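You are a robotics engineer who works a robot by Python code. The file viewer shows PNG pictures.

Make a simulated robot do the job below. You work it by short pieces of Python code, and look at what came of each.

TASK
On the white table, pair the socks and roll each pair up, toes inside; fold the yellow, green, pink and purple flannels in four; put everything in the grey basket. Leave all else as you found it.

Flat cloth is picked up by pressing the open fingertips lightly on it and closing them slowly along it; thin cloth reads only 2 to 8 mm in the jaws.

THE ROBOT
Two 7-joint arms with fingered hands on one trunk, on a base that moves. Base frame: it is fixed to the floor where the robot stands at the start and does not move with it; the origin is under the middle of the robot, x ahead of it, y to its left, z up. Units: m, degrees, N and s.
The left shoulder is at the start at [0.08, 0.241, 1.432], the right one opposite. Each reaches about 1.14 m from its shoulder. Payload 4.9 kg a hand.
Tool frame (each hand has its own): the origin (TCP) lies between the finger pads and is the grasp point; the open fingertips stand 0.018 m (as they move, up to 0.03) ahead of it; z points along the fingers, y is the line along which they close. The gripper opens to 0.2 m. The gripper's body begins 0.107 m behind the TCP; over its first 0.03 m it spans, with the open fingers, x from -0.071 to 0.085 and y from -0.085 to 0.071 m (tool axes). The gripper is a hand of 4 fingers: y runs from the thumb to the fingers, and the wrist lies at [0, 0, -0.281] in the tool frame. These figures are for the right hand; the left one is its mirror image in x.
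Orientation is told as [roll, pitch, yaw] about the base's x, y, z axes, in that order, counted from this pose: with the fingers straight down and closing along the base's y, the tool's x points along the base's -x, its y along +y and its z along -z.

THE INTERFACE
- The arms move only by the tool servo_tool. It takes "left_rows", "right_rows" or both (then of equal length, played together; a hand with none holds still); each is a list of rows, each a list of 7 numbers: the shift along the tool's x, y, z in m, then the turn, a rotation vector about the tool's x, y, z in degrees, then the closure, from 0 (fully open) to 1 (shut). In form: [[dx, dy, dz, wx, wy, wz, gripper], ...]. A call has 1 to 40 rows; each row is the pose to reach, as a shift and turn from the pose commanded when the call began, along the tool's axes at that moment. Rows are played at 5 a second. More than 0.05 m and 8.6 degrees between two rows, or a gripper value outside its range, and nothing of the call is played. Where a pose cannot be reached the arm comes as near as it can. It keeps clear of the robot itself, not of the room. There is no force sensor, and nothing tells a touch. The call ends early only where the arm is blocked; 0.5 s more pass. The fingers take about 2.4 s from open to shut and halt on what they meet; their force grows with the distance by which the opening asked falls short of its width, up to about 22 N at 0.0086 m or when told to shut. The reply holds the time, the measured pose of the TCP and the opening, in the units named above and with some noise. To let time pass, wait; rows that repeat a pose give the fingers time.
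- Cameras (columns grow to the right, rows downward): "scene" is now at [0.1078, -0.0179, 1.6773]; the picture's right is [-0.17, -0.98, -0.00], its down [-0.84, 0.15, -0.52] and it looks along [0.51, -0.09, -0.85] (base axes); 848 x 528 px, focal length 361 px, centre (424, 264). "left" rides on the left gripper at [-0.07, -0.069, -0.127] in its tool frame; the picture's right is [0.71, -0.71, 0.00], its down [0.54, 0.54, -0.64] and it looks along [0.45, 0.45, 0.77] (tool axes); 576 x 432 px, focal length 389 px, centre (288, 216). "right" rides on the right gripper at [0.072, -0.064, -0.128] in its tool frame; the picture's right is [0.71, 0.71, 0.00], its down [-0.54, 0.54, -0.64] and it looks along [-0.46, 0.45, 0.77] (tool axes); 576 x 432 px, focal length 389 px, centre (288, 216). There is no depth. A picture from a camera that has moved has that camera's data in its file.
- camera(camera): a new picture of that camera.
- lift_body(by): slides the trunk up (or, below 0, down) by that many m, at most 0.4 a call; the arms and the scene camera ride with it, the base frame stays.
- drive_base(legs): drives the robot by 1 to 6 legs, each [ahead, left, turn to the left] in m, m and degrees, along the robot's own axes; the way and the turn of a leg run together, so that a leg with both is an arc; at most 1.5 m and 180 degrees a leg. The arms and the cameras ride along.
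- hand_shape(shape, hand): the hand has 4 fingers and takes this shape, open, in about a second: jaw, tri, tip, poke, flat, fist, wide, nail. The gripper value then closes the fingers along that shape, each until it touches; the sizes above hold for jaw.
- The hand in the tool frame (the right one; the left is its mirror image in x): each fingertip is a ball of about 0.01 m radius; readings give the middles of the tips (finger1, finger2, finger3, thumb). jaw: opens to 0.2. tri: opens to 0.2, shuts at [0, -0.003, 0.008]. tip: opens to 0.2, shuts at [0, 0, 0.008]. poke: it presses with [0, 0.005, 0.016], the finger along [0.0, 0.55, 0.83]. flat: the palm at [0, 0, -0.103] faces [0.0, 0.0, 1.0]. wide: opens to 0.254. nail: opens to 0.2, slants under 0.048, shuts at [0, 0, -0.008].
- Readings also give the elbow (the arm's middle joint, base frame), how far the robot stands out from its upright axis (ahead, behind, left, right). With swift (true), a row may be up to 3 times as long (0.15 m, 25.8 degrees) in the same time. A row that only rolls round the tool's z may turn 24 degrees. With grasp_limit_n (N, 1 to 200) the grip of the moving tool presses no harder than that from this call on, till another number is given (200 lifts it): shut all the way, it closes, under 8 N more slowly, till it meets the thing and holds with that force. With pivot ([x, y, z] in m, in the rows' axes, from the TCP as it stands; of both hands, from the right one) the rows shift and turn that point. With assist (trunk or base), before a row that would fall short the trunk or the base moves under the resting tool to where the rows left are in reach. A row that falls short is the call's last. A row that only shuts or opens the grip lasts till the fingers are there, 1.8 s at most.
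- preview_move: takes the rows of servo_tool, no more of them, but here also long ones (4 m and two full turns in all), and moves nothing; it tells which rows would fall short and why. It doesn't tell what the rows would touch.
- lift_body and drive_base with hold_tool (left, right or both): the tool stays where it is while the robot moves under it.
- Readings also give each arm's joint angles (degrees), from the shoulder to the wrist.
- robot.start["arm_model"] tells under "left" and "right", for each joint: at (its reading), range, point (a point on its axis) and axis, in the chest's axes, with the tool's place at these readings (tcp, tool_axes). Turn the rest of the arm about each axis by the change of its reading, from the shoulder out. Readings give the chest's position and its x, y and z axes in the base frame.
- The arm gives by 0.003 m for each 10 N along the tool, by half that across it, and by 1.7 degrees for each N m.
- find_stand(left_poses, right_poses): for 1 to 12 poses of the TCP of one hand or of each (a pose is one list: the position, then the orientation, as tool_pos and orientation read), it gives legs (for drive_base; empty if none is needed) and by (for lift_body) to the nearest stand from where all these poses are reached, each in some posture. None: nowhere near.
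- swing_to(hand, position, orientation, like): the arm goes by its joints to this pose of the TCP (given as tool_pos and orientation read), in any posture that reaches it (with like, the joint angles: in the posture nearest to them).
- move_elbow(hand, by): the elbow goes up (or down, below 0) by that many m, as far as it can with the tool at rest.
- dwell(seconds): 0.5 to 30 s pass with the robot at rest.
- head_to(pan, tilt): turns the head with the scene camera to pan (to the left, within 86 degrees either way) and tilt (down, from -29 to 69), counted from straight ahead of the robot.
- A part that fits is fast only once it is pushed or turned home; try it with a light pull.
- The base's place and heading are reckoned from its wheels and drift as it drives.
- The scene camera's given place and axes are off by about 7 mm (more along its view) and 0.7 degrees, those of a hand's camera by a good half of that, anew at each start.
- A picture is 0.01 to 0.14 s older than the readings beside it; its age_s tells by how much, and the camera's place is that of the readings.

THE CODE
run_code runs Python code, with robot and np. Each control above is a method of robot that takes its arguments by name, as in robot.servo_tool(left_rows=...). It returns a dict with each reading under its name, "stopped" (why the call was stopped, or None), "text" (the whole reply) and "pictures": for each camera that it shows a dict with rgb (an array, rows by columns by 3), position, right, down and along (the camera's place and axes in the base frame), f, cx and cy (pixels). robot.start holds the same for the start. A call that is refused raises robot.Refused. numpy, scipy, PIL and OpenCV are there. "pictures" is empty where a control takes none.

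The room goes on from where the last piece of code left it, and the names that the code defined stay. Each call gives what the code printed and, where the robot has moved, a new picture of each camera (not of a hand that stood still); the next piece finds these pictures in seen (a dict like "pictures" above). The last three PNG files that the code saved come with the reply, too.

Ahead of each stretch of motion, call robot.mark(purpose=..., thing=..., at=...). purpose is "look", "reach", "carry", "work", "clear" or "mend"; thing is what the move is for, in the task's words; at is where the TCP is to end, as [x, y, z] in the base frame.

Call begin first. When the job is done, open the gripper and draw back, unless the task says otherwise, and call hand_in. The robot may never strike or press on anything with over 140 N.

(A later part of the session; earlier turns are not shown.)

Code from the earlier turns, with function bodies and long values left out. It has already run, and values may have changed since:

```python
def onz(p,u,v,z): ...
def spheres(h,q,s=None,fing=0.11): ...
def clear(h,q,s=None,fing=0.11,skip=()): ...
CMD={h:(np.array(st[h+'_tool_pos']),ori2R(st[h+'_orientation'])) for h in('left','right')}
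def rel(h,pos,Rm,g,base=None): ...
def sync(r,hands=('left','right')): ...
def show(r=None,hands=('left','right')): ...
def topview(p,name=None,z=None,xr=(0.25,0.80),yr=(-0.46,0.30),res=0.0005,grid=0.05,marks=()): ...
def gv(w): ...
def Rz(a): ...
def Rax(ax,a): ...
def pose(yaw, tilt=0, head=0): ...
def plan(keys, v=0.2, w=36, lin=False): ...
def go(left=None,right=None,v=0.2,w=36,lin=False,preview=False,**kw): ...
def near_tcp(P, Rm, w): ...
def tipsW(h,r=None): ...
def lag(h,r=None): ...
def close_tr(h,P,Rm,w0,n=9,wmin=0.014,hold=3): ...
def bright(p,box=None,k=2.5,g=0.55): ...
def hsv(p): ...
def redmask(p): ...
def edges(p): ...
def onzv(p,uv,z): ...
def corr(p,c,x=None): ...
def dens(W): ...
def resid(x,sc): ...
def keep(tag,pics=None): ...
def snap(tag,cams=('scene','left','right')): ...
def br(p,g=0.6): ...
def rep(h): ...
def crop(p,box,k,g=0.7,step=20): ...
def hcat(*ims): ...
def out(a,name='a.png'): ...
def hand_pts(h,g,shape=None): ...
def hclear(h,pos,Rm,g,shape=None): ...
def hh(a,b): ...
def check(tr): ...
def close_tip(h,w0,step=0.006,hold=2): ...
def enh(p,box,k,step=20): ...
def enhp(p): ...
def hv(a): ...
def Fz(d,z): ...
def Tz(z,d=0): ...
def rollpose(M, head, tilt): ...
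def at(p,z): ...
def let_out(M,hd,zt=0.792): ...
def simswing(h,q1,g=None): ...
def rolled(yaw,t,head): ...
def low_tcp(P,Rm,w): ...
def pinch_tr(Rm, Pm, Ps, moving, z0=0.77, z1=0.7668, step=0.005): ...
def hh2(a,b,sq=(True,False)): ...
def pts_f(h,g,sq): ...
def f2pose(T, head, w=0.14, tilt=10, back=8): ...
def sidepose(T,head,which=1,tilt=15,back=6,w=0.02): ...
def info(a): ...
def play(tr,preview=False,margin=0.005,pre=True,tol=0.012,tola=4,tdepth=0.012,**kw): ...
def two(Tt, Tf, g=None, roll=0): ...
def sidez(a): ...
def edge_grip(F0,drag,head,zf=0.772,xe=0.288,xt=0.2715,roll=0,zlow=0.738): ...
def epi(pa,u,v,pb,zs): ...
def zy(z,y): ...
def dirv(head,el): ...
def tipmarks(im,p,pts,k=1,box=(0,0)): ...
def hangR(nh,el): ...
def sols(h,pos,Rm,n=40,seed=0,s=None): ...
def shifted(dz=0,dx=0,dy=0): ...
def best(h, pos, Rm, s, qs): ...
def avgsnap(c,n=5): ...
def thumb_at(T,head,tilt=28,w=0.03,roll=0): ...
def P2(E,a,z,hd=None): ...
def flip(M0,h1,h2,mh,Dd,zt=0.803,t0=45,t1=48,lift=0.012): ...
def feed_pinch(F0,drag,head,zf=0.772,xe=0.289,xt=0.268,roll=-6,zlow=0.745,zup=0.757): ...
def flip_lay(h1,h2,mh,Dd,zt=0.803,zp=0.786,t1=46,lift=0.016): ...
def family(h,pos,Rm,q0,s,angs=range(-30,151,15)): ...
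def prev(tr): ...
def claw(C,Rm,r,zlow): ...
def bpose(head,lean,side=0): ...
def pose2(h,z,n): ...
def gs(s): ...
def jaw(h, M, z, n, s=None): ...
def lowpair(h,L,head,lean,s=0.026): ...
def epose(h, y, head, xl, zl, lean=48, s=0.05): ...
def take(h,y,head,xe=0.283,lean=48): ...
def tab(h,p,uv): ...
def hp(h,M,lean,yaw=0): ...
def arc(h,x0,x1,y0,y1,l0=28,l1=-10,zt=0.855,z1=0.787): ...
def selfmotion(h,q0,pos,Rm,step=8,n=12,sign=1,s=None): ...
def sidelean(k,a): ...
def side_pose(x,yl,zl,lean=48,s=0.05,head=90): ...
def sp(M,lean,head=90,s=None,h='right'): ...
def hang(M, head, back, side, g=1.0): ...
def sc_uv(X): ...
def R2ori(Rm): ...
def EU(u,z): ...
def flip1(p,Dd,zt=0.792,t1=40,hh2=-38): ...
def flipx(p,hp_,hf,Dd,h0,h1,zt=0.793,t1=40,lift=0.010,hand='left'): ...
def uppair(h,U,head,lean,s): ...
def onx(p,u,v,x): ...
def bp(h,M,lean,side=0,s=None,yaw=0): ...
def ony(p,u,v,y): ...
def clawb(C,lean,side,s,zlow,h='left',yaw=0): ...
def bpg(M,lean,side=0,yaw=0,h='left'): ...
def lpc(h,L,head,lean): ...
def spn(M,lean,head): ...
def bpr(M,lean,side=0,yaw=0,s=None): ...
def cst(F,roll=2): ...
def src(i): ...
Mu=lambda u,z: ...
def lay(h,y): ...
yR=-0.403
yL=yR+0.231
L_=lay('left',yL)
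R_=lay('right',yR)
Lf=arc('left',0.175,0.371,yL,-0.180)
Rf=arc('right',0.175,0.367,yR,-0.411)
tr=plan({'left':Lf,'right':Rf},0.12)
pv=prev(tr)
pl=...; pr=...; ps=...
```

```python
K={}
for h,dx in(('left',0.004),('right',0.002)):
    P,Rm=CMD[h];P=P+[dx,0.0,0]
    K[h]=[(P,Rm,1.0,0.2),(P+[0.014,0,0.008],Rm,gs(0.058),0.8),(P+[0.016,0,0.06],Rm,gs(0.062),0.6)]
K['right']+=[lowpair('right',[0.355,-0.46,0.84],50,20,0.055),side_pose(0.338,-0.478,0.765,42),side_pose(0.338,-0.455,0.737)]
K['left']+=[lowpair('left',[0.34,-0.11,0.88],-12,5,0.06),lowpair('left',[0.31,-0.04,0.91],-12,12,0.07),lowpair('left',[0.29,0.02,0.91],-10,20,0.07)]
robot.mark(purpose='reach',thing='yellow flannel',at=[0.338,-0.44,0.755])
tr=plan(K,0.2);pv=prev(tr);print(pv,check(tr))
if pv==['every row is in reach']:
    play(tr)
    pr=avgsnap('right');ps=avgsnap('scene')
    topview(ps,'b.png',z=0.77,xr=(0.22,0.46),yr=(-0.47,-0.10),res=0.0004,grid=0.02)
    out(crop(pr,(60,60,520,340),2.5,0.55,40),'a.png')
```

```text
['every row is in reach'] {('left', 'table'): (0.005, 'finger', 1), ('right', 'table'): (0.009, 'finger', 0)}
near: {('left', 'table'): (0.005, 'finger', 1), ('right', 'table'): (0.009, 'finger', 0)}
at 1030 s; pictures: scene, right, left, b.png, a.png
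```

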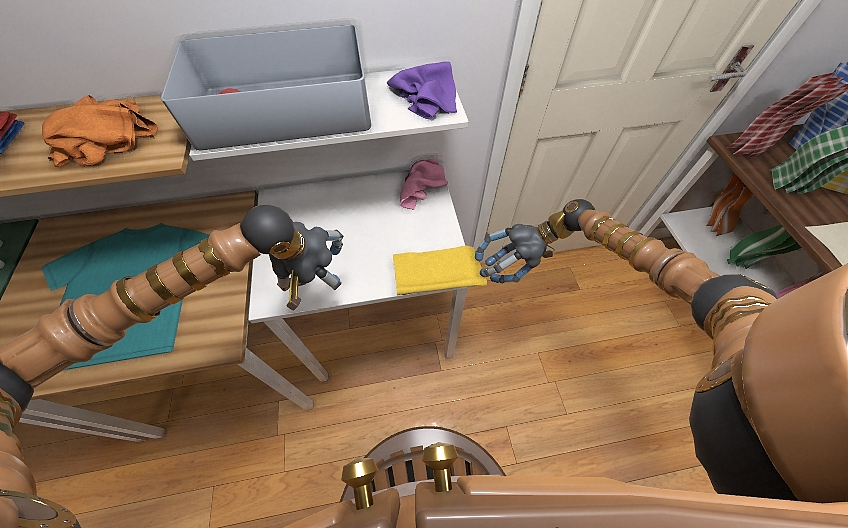

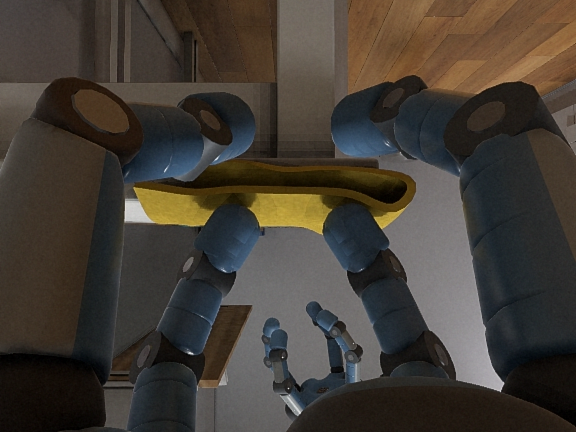

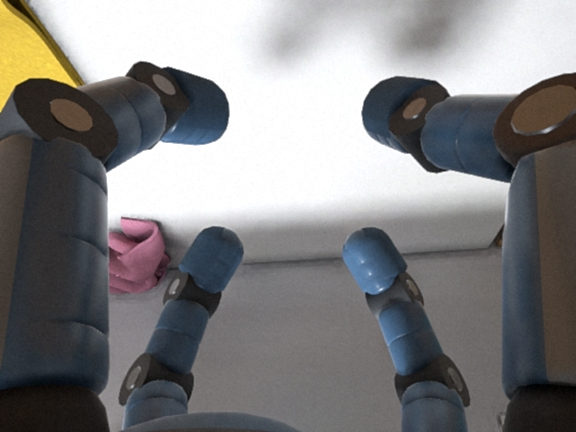

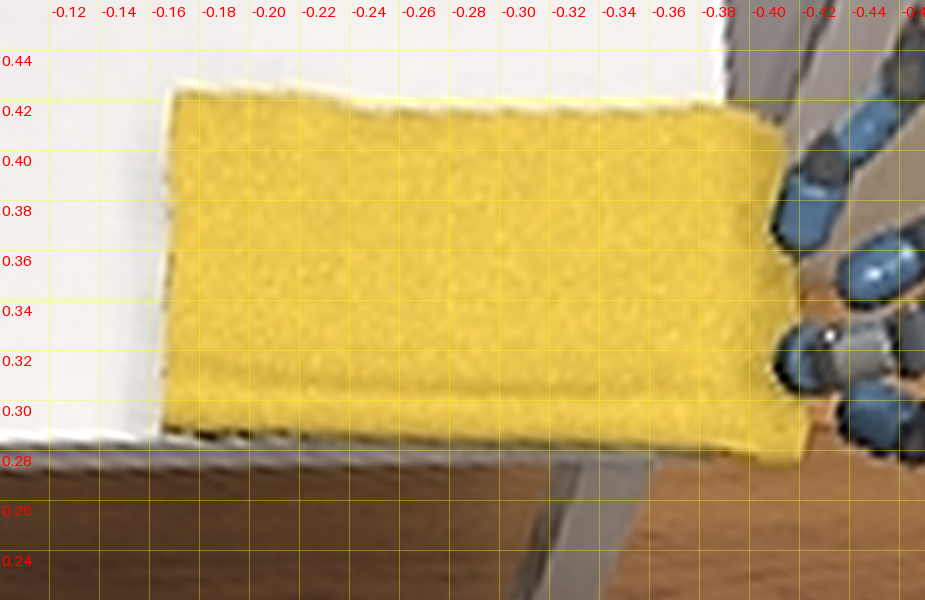

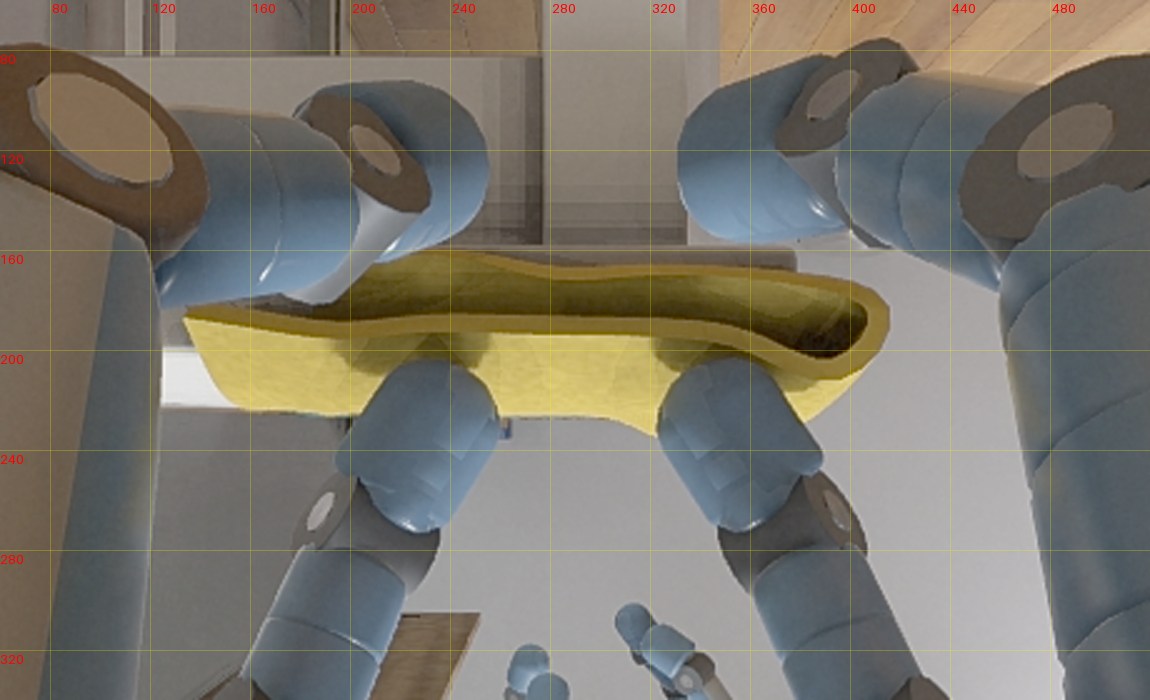

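```python
pl=avgsnap('left')
for uv in[(135,187),(415,186),(200,178),(180,180),(220,162)]: print(uv,ony(pr,*uv,-0.42).round(3))
for uv in[(80,85),(50,45),(25,10)]: print(uv,onz(pl,*uv,0.768).round(3))
out(hcat(crop(pl,(0,0,130,130),5,0.8,20),crop(pr,(110,140,260,240),6,0.45,20)),'a.png')
```

```text
(135, 187) [ 0.414 -0.42   0.755]
(415, 186) [ 0.279 -0.42   0.753]
(200, 178) [ 0.383 -0.42   0.75 ]
(180, 180) [ 0.393 -0.42   0.751]
(220, 162) [ 0.374 -0.42   0.742]
(80, 85) [ 0.376 -0.169  0.768]
(50, 45) [ 0.338 -0.168  0.768]
(25, 10) [ 0.311 -0.166  0.768]
at 1030 s; pictures: a.png
```

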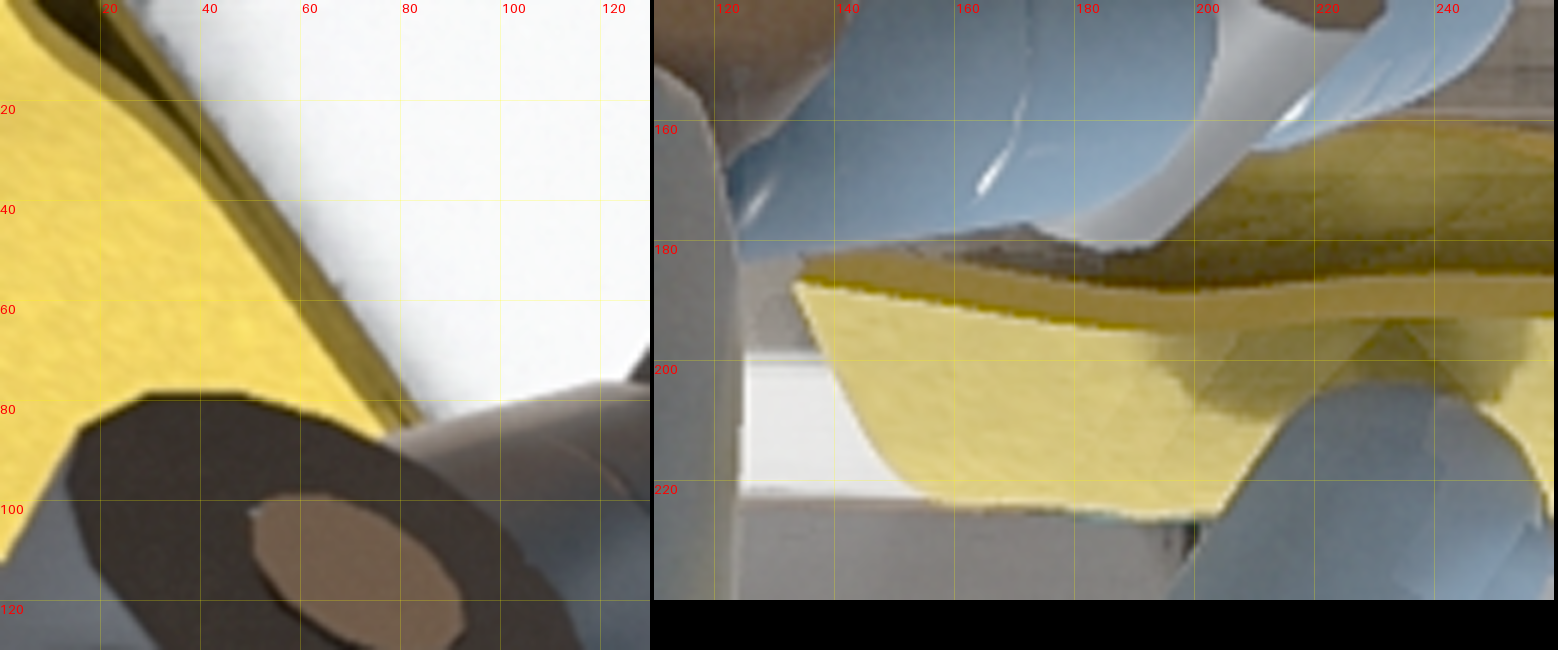

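```python
La=np.array([0.4125,-0.275,0.7752])
ks=[lowpair('left',[0.385,-0.22,0.83],-4,26,0.06),(*lowpair('left',La+[0,0,0.014],0,26,0.06),0.5),(*lowpair('left',La,0,26,0.06),0.4),(*lowpair('left',La+[-0.021,0,0.002],0,26,0.06),0.8),(*lowpair('left',La+[-0.021,0,0.03],0,26,0.06),0.4),lowpair('left',[0.33,-0.10,0.87],-6,26,0.06),lowpair('left',[0.29,-0.02,0.88],-6,26,0.06)]
robot.mark(purpose='work',thing='yellow flannel',at=[0.39,-0.275,0.79])
tr=plan({'left':ks},0.2);pv=prev(tr);print(pv,check(tr))
if pv==['every row is in reach']:
    play(tr)
    pr=avgsnap('right');ps=avgsnap('scene');pl=avgsnap('left')
    topview(ps,'b.png',z=0.77,xr=(0.22,0.46),yr=(-0.47,-0.10),res=0.0004,grid=0.02)
    out(hcat(crop(pl,(0,0,250,200),3,0.8,20),crop(pr,(110,120,450,260),3,0.5,20)),'a.png')
```

```text
['every row is in reach'] {('left', 'table'): (0.002, 'finger', 12)}
near: {('left', 'table'): (0.002, 'finger', 12)}
at 1036 s; pictures: scene, left, b.png, a.png
```

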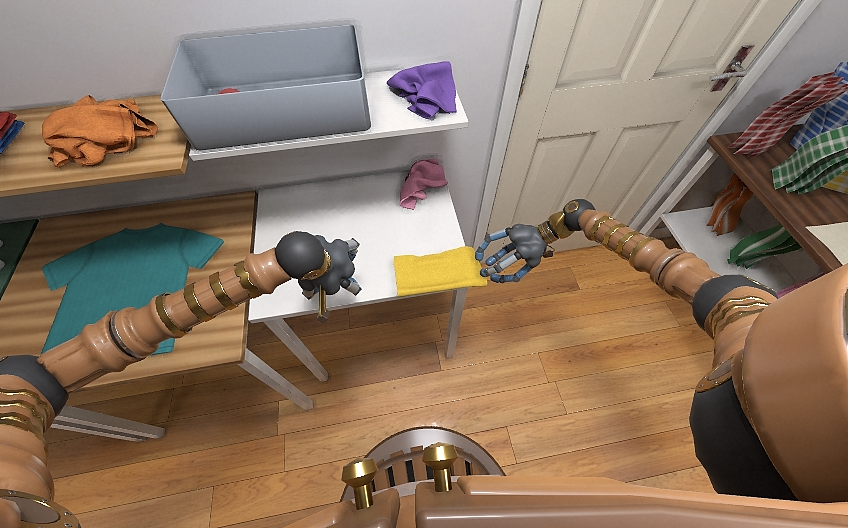

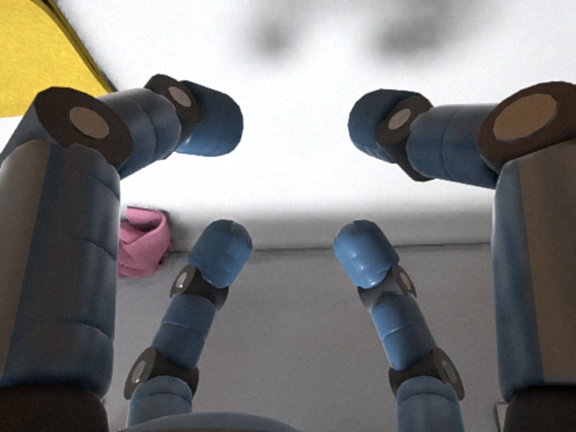

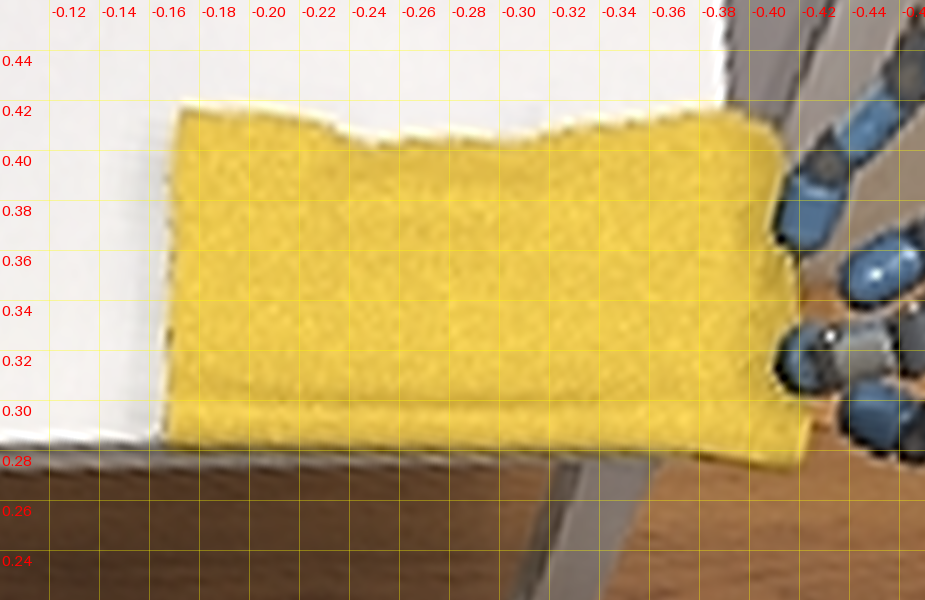

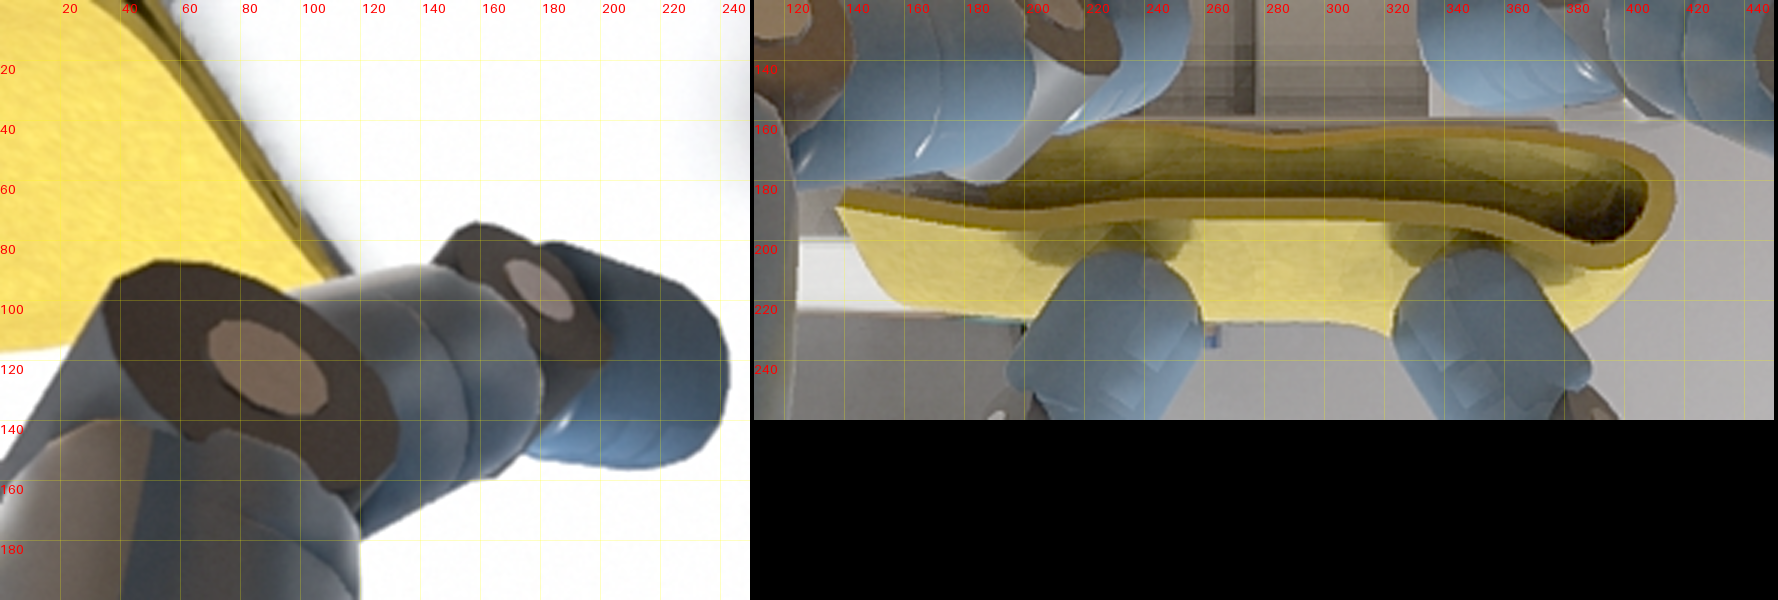

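```python
ye=-0.391;xs=0.346
R_=[(*side_pose(xs,-0.44,0.729,48,0.066),0.4),(*side_pose(xs,-0.4085,0.730,48,0.068),0.6),(*side_pose(xs,-0.408,0.746,48,0.05),0.5),(*side_pose(xs,ye-0.0160,0.7565,48,0.032),0.5),(*side_pose(xs,ye-0.0145,0.7585,48,0.026)[:2],1.0,0.6),(None,None,1.0,0.3)]
robot.mark(purpose='work',thing='yellow flannel',at=[xs,-0.22,0.795])
tr=plan({'right':R_},0.1);pv=prev(tr);print(pv,check(tr))
if pv==['every row is in reach']:
    play(tr,grasp_limit_n=8);T=tipsW('right');dd=np.linalg.norm(T[1]+T[2]-T[0]-T[3])/2;print(T.round(3),dd)
    pr=avgsnap('right');out(crop(pr,(60,60,520,340),2.5,0.55,40),'a.png')
```

```text
['every row is in reach'] {('right', 'table'): (-0.007, 'finger', 13)}
near: {('right', 'table'): (-0.007, 'finger', 13)}
[[ 0.337 -0.404  0.761]
 [ 0.336 -0.386  0.779]
 [ 0.359 -0.387  0.778]
 [ 0.359 -0.403  0.759]] 0.024727767792504064
at 1041 s; pictures: scene, right, a.png
```

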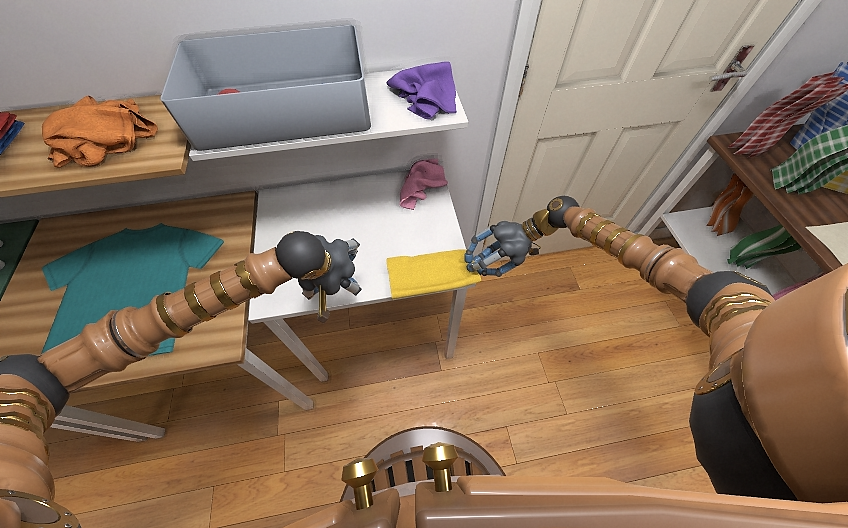

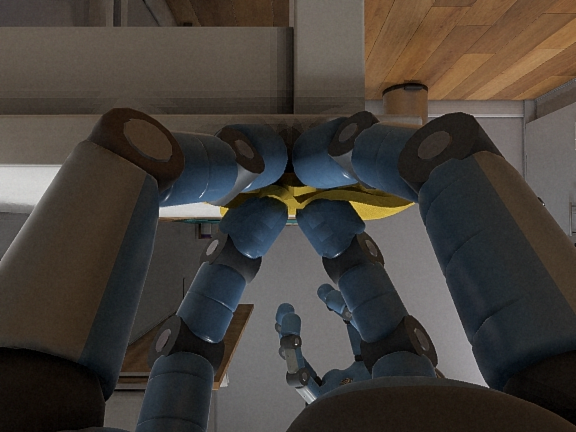

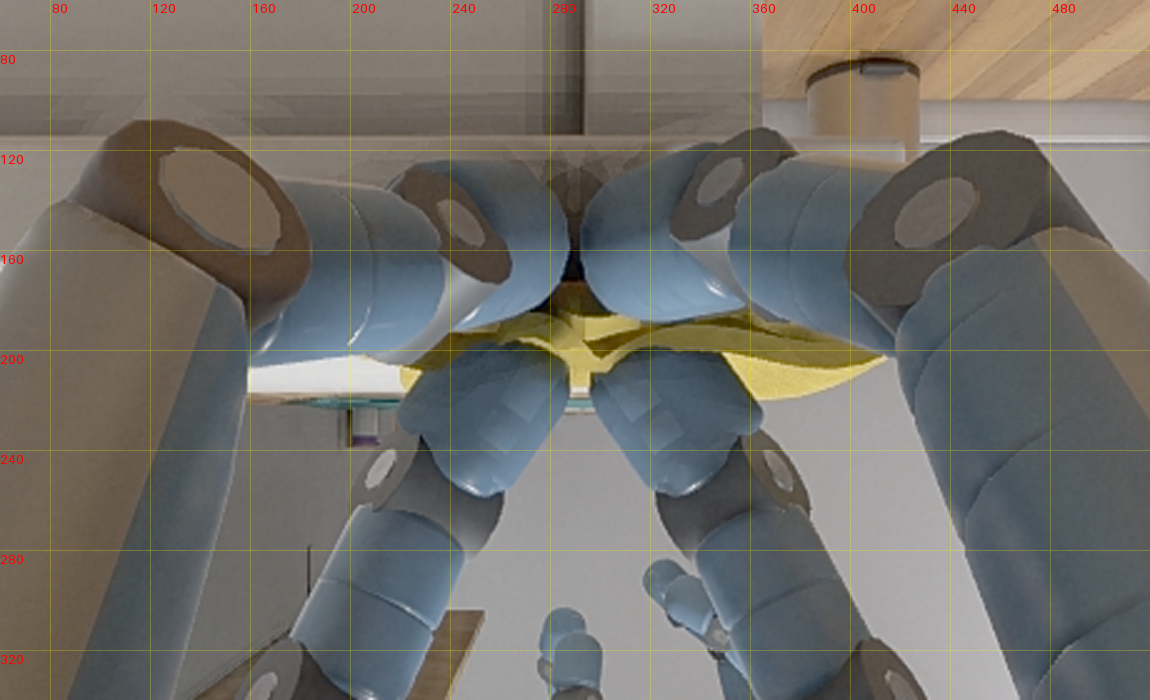

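```python
ps=avgsnap('scene');pl=avgsnap('left')
topview(ps,'b.png',z=0.77,xr=(0.22,0.46),yr=(-0.47,-0.10),res=0.0004,grid=0.02)
out(crop(pr,(200,140,400,240),6,0.45,20),'a.png')
```

```text
at 1041 s; pictures: b.png, a.png
```

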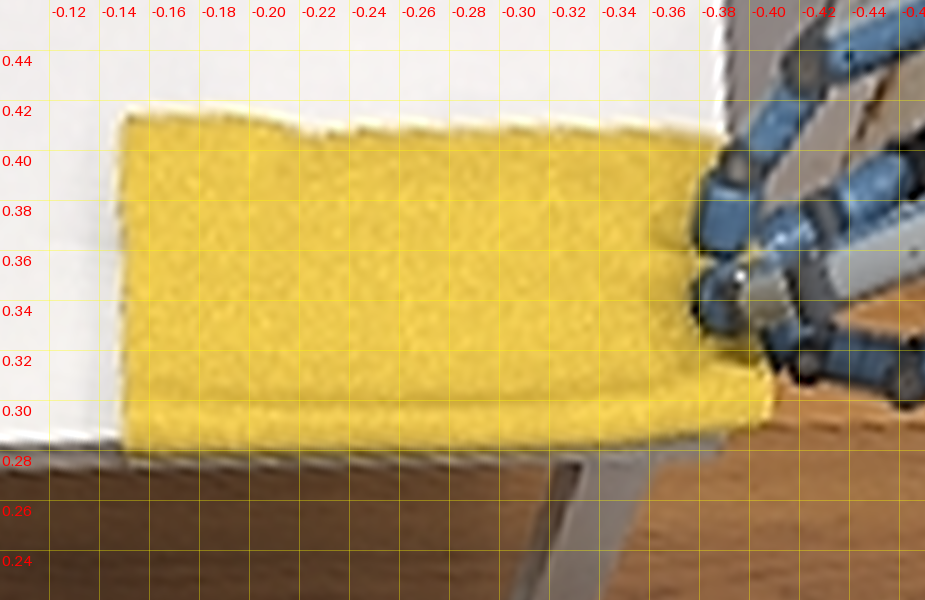

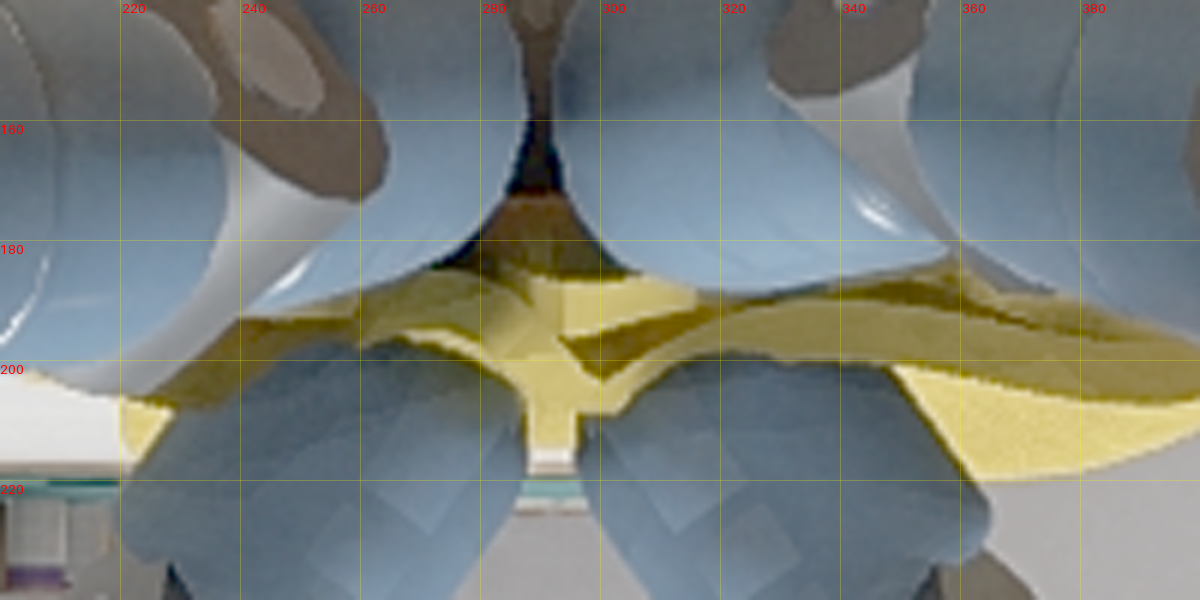

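```python
ks=[sp([xs,-0.398,0.784],42),sp([xs,-0.365,0.84],25),sp([xs,-0.285,0.865],5),sp([xs,-0.217,0.838],-14),sp([xs,-0.184,0.796],-22)]
Pl,Rl=CMD['left']
L_=[(Pl+[0,0.02*i,0.004*i],None,None) for i in(1,2,3,4,4.5)]
tr=plan({'right':ks,'left':L_},v=0.12);pv=prev(tr);print(pv,check(tr))
if pv==['every row is in reach']:
    play(tr);T=tipsW('right');dd=np.linalg.norm(T[1]+T[2]-T[0]-T[3])/2;print(T.round(3),dd)
    pr=avgsnap('right');ps=avgsnap('scene');pl=avgsnap('left')
    topview(ps,'b.png',z=0.775,xr=(0.22,0.46),yr=(-0.40,-0.06),res=0.0004,grid=0.02)
    out(crop(pr,(60,0,520,340),2.2,0.6,40),'a.png')
```

```text
['every row is in reach'] {('right', 'table'): (0.005, 'finger', 0)}
near: {('right', 'table'): (0.005, 'finger', 0)}
[[ 0.337 -0.194  0.801]
 [ 0.336 -0.172  0.792]
 [ 0.357 -0.173  0.792]
 [ 0.358 -0.195  0.8  ]] 0.02329903431475218
at 1044 s; pictures: scene, right, left, b.png, a.png
```

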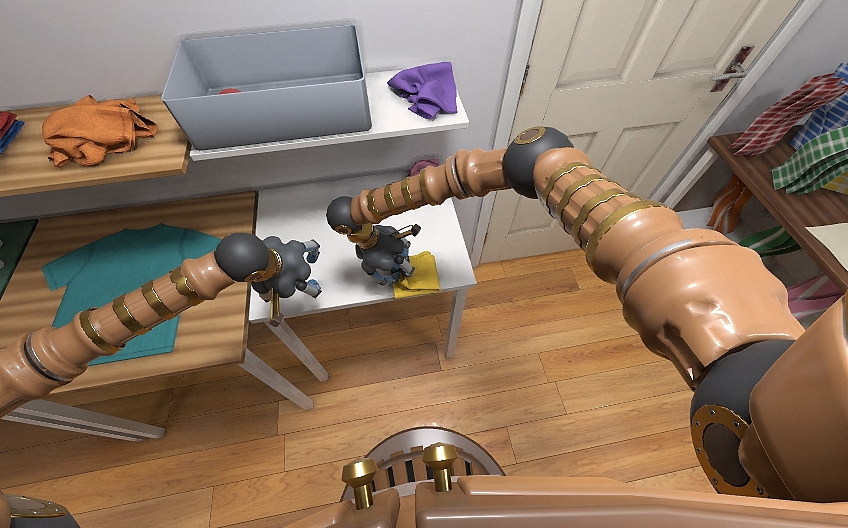

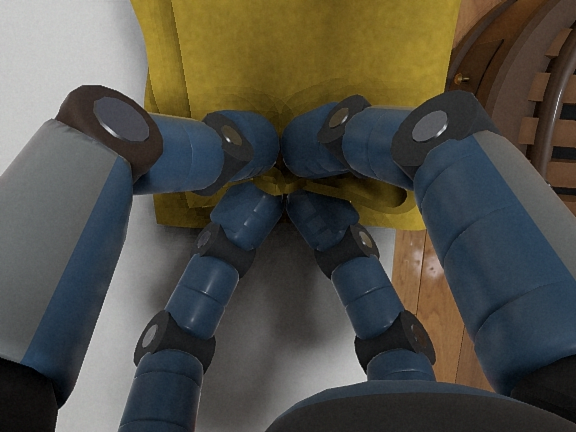

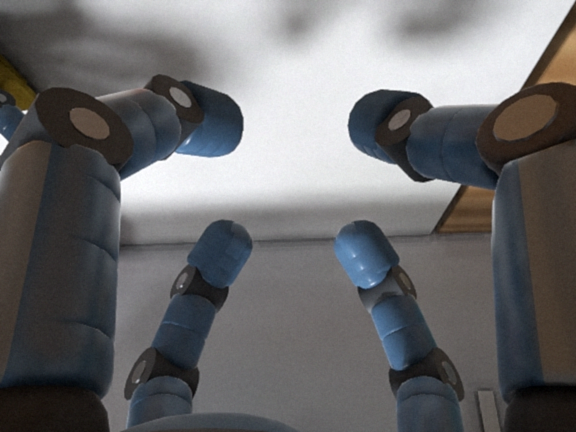

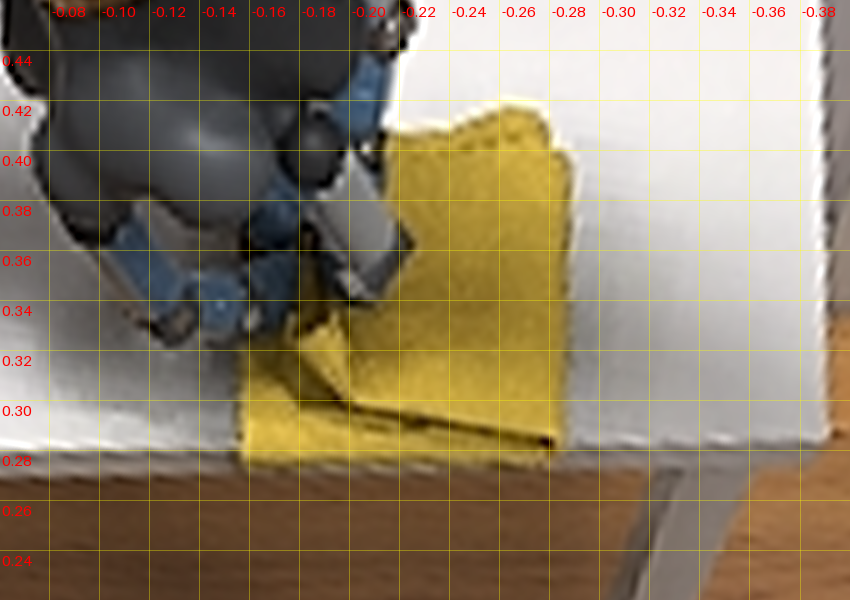

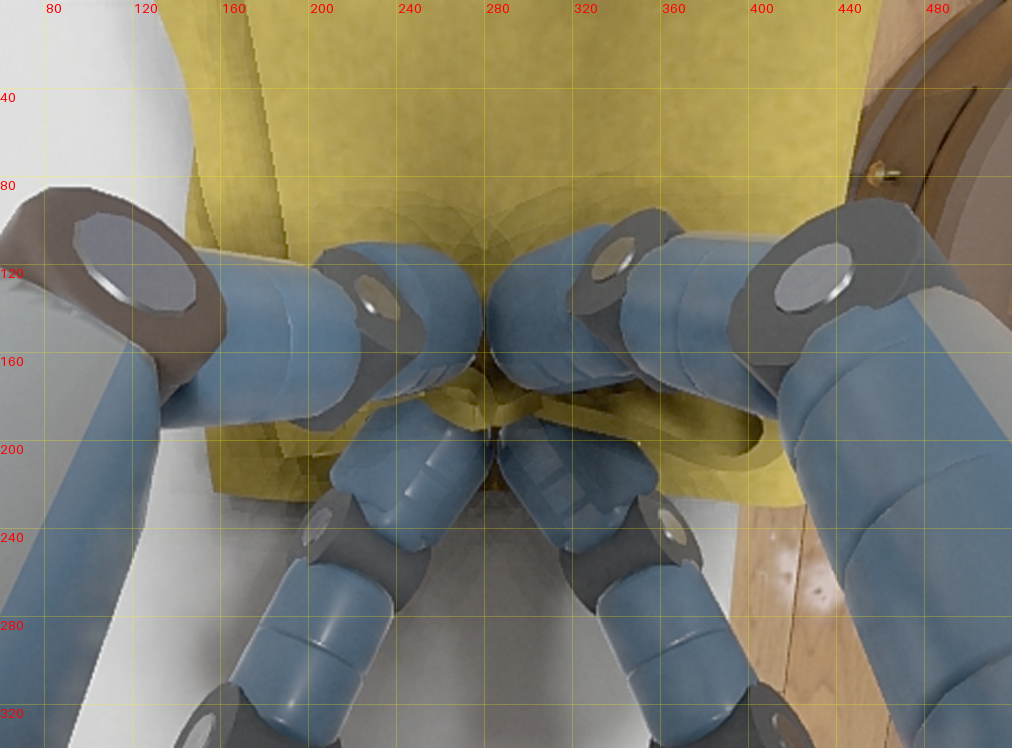

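```python
P,Rm=CMD['right'];P=P+[-0.003,0.012,0]
R_=[(P,Rm,1.0,0.4),(P+[0,0.004,0.004],Rm,gs(0.03),0.5),(P+[0,0.026,0.014],Rm,gs(0.07),0.8),(P+[0,0.02,0.07],sp([0,0,0],-8)[1],gs(0.07),0.6),(P+[0.0,-0.12,0.12],sp([0,0,0],15,65)[1],gs(0.06),0.6),lowpair('right',[0.40,-0.40,0.90],40,35,0.04)]
tr=plan({'right':R_},v=0.2);pv=prev(tr);print(pv,check(tr))
if pv==['every row is in reach']:
    play(tr,grasp_limit_n=200)
    pr=avgsnap('right');ps=avgsnap('scene');pl=avgsnap('left')
    topview(ps,'b.png',z=0.778,xr=(0.22,0.46),yr=(-0.36,-0.08),res=0.0003,grid=0.02)
```

```text
['every row is in reach'] {('right', 'table'): (0.018, 'finger', 0), ('both', 'hands'): (0.024, '', 8)}
near: {('right', 'table'): (0.018, 'finger', 0), ('both', 'hands'): (0.024, '', 8)}
at 1049 s; pictures: scene, right, b.png
```

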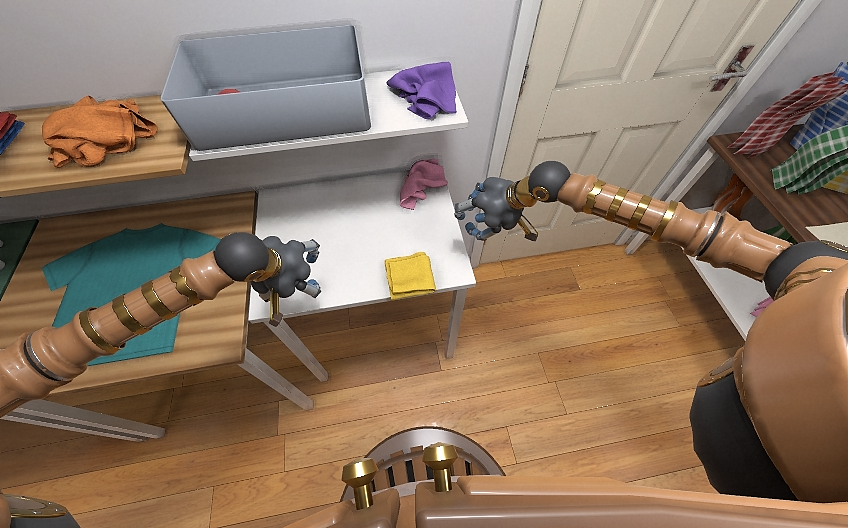

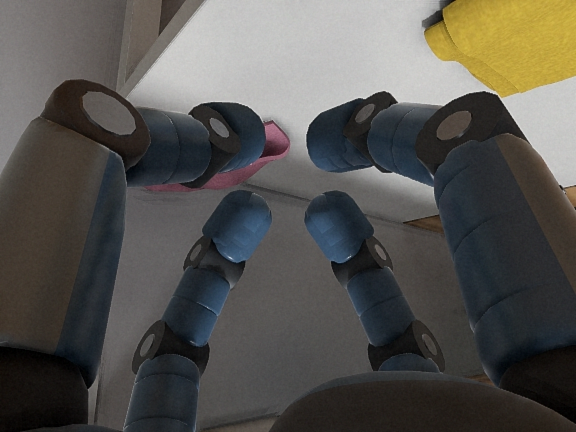

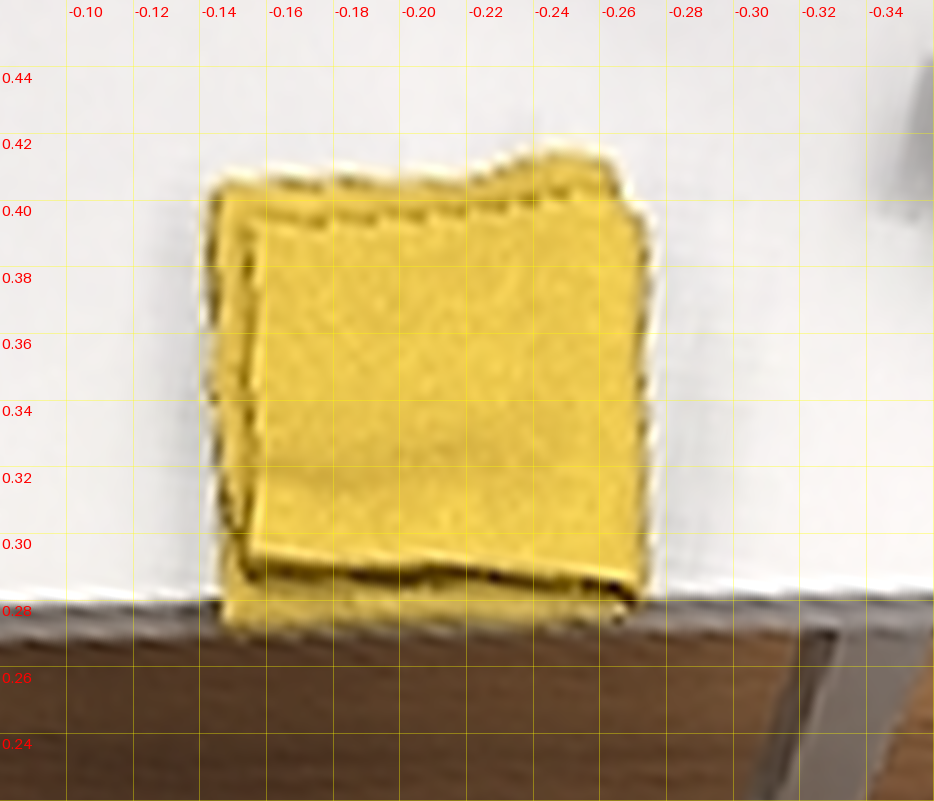

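```python
y=-0.209
ks=[uppair('left',[0.325,-0.13,0.85],-2,18,0.08),(*uppair('left',[0.334,y,0.815],0,24,0.085),0.5),(*uppair('left',[0.334,y,0.7825],0,26,0.085),0.6),(*uppair('left',[0.300,y,0.7825],0,26,0.085),0.9),
    (*uppair('left',[0.298,y,0.793],0,38,0.076),0.6),(*uppair('left',[0.298,y,0.791],0,49,0.062),0.6),(*lowpair('left',[0.2665,y,0.748],0,49,0.048),0.5)]
robot.mark(purpose='reach',thing='yellow flannel',at=[0.28,y,0.77])
tr=plan({'left':ks},0.18,w=40);pv=prev(tr);print(pv,check(tr))
if pv==['every row is in reach']:
    play(tr);print(tipsW('left').round(3))
    pr=avgsnap('right');ps=avgsnap('scene');pl=avgsnap('left')
    topview(ps,'b.png',z=0.778,xr=(0.20,0.44),yr=(-0.36,-0.08),res=0.0004,grid=0.02)
    out(crop(pl,(60,60,520,340),2.5,0.55,40),'a.png')
```

```text
['every row is in reach'] {('left', 'table'): (0.006, 'finger', 25)}
near: {('left', 'table'): (0.006, 'finger', 25)}
[[ 0.265 -0.221  0.762]
 [ 0.283 -0.223  0.784]
 [ 0.281 -0.198  0.783]
 [ 0.264 -0.194  0.759]]
at 1055 s; pictures: scene, left, b.png, a.png
```

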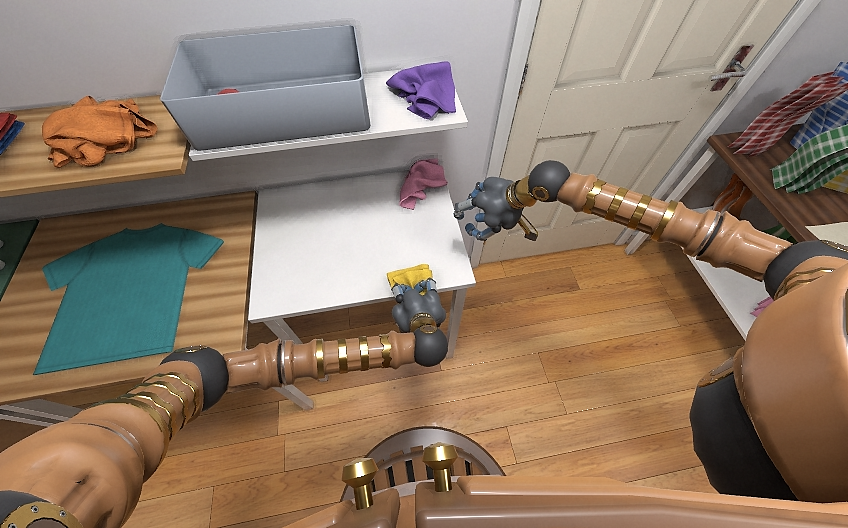

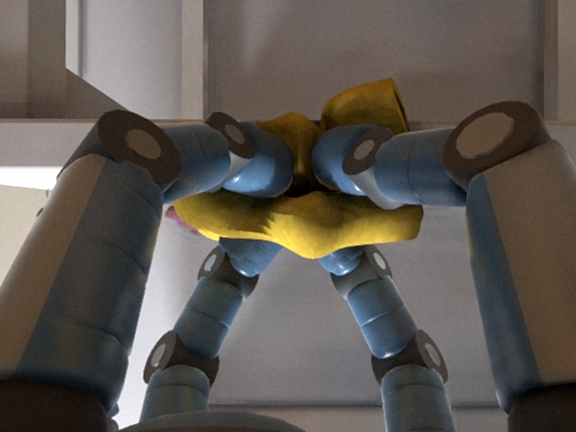

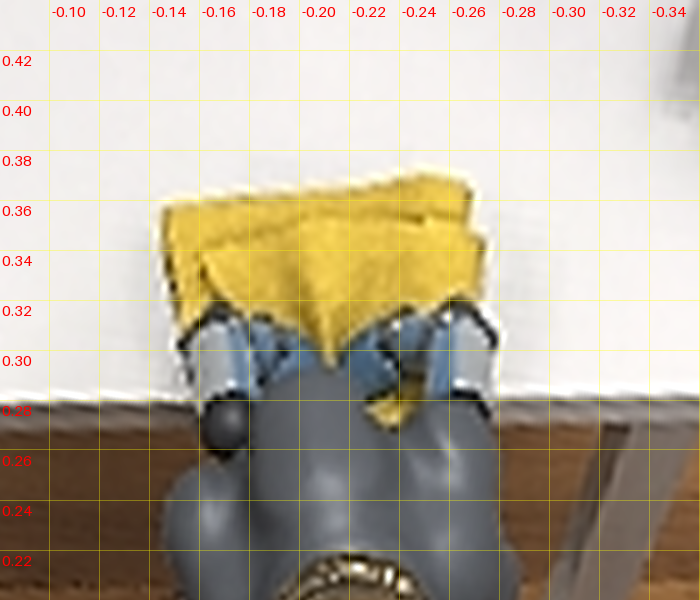

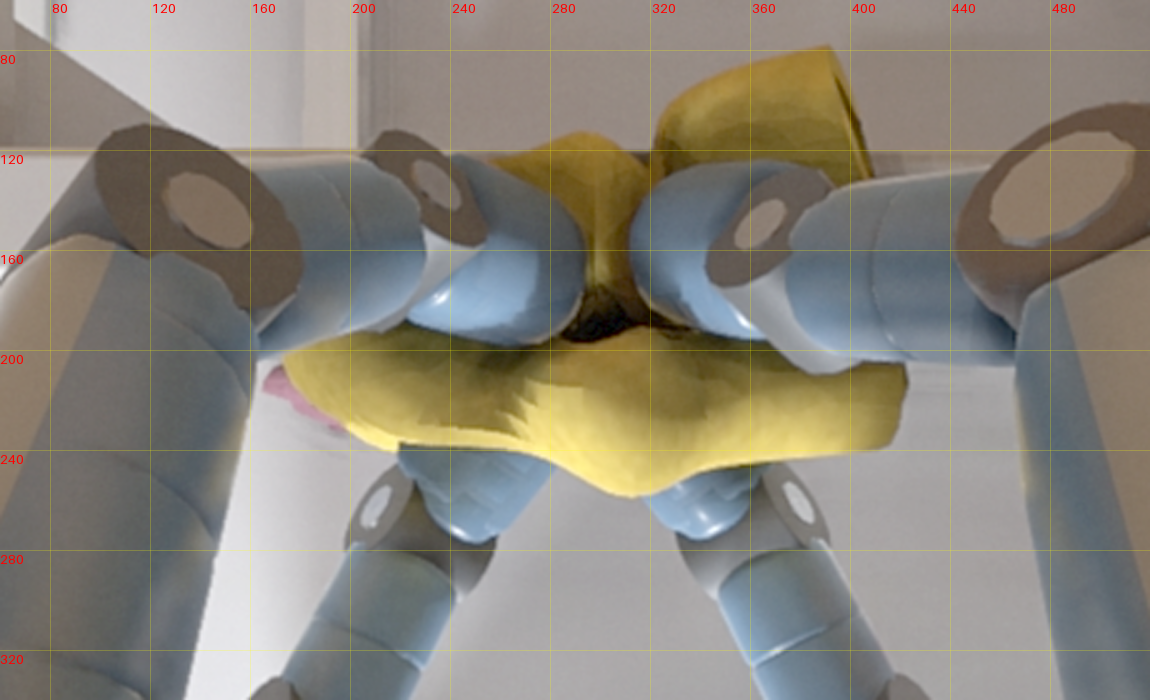

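```python
ks=[(*uppair('left',[0.290,y,0.789],0,42,0.06),0.6),(*uppair('left',[0.296,y,0.786],0,34,0.082),0.7),(*uppair('left',[0.298,y,0.7825],0,42,0.086),0.5),(*uppair('left',[0.318,y,0.7825],0,43,0.086),0.8)]
robot.mark(purpose='mend',thing='yellow flannel',at=[0.29,y,0.76])
tr=plan({'left':ks},0.1,w=40);pv=prev(tr);print(pv,check(tr))
if pv==['every row is in reach']:
    play(tr);print(tipsW('left').round(3))
    pr=avgsnap('right');ps=avgsnap('scene');pl=avgsnap('left')
    topview(ps,'b.png',z=0.778,xr=(0.20,0.44),yr=(-0.36,-0.08),res=0.0004,grid=0.02)
    out(crop(pl,(60,60,520,340),2.5,0.55,40),'a.png')
```

```text
['every row is in reach'] {('left', 'table'): (0.01, 'finger', 8)}
near: {('left', 'table'): (0.01, 'finger', 8)}
[[ 0.256 -0.253  0.725]
 [ 0.317 -0.253  0.783]
 [ 0.318 -0.166  0.784]
 [ 0.255 -0.167  0.725]]
at 1058 s; pictures: scene, left, b.png, a.png
```

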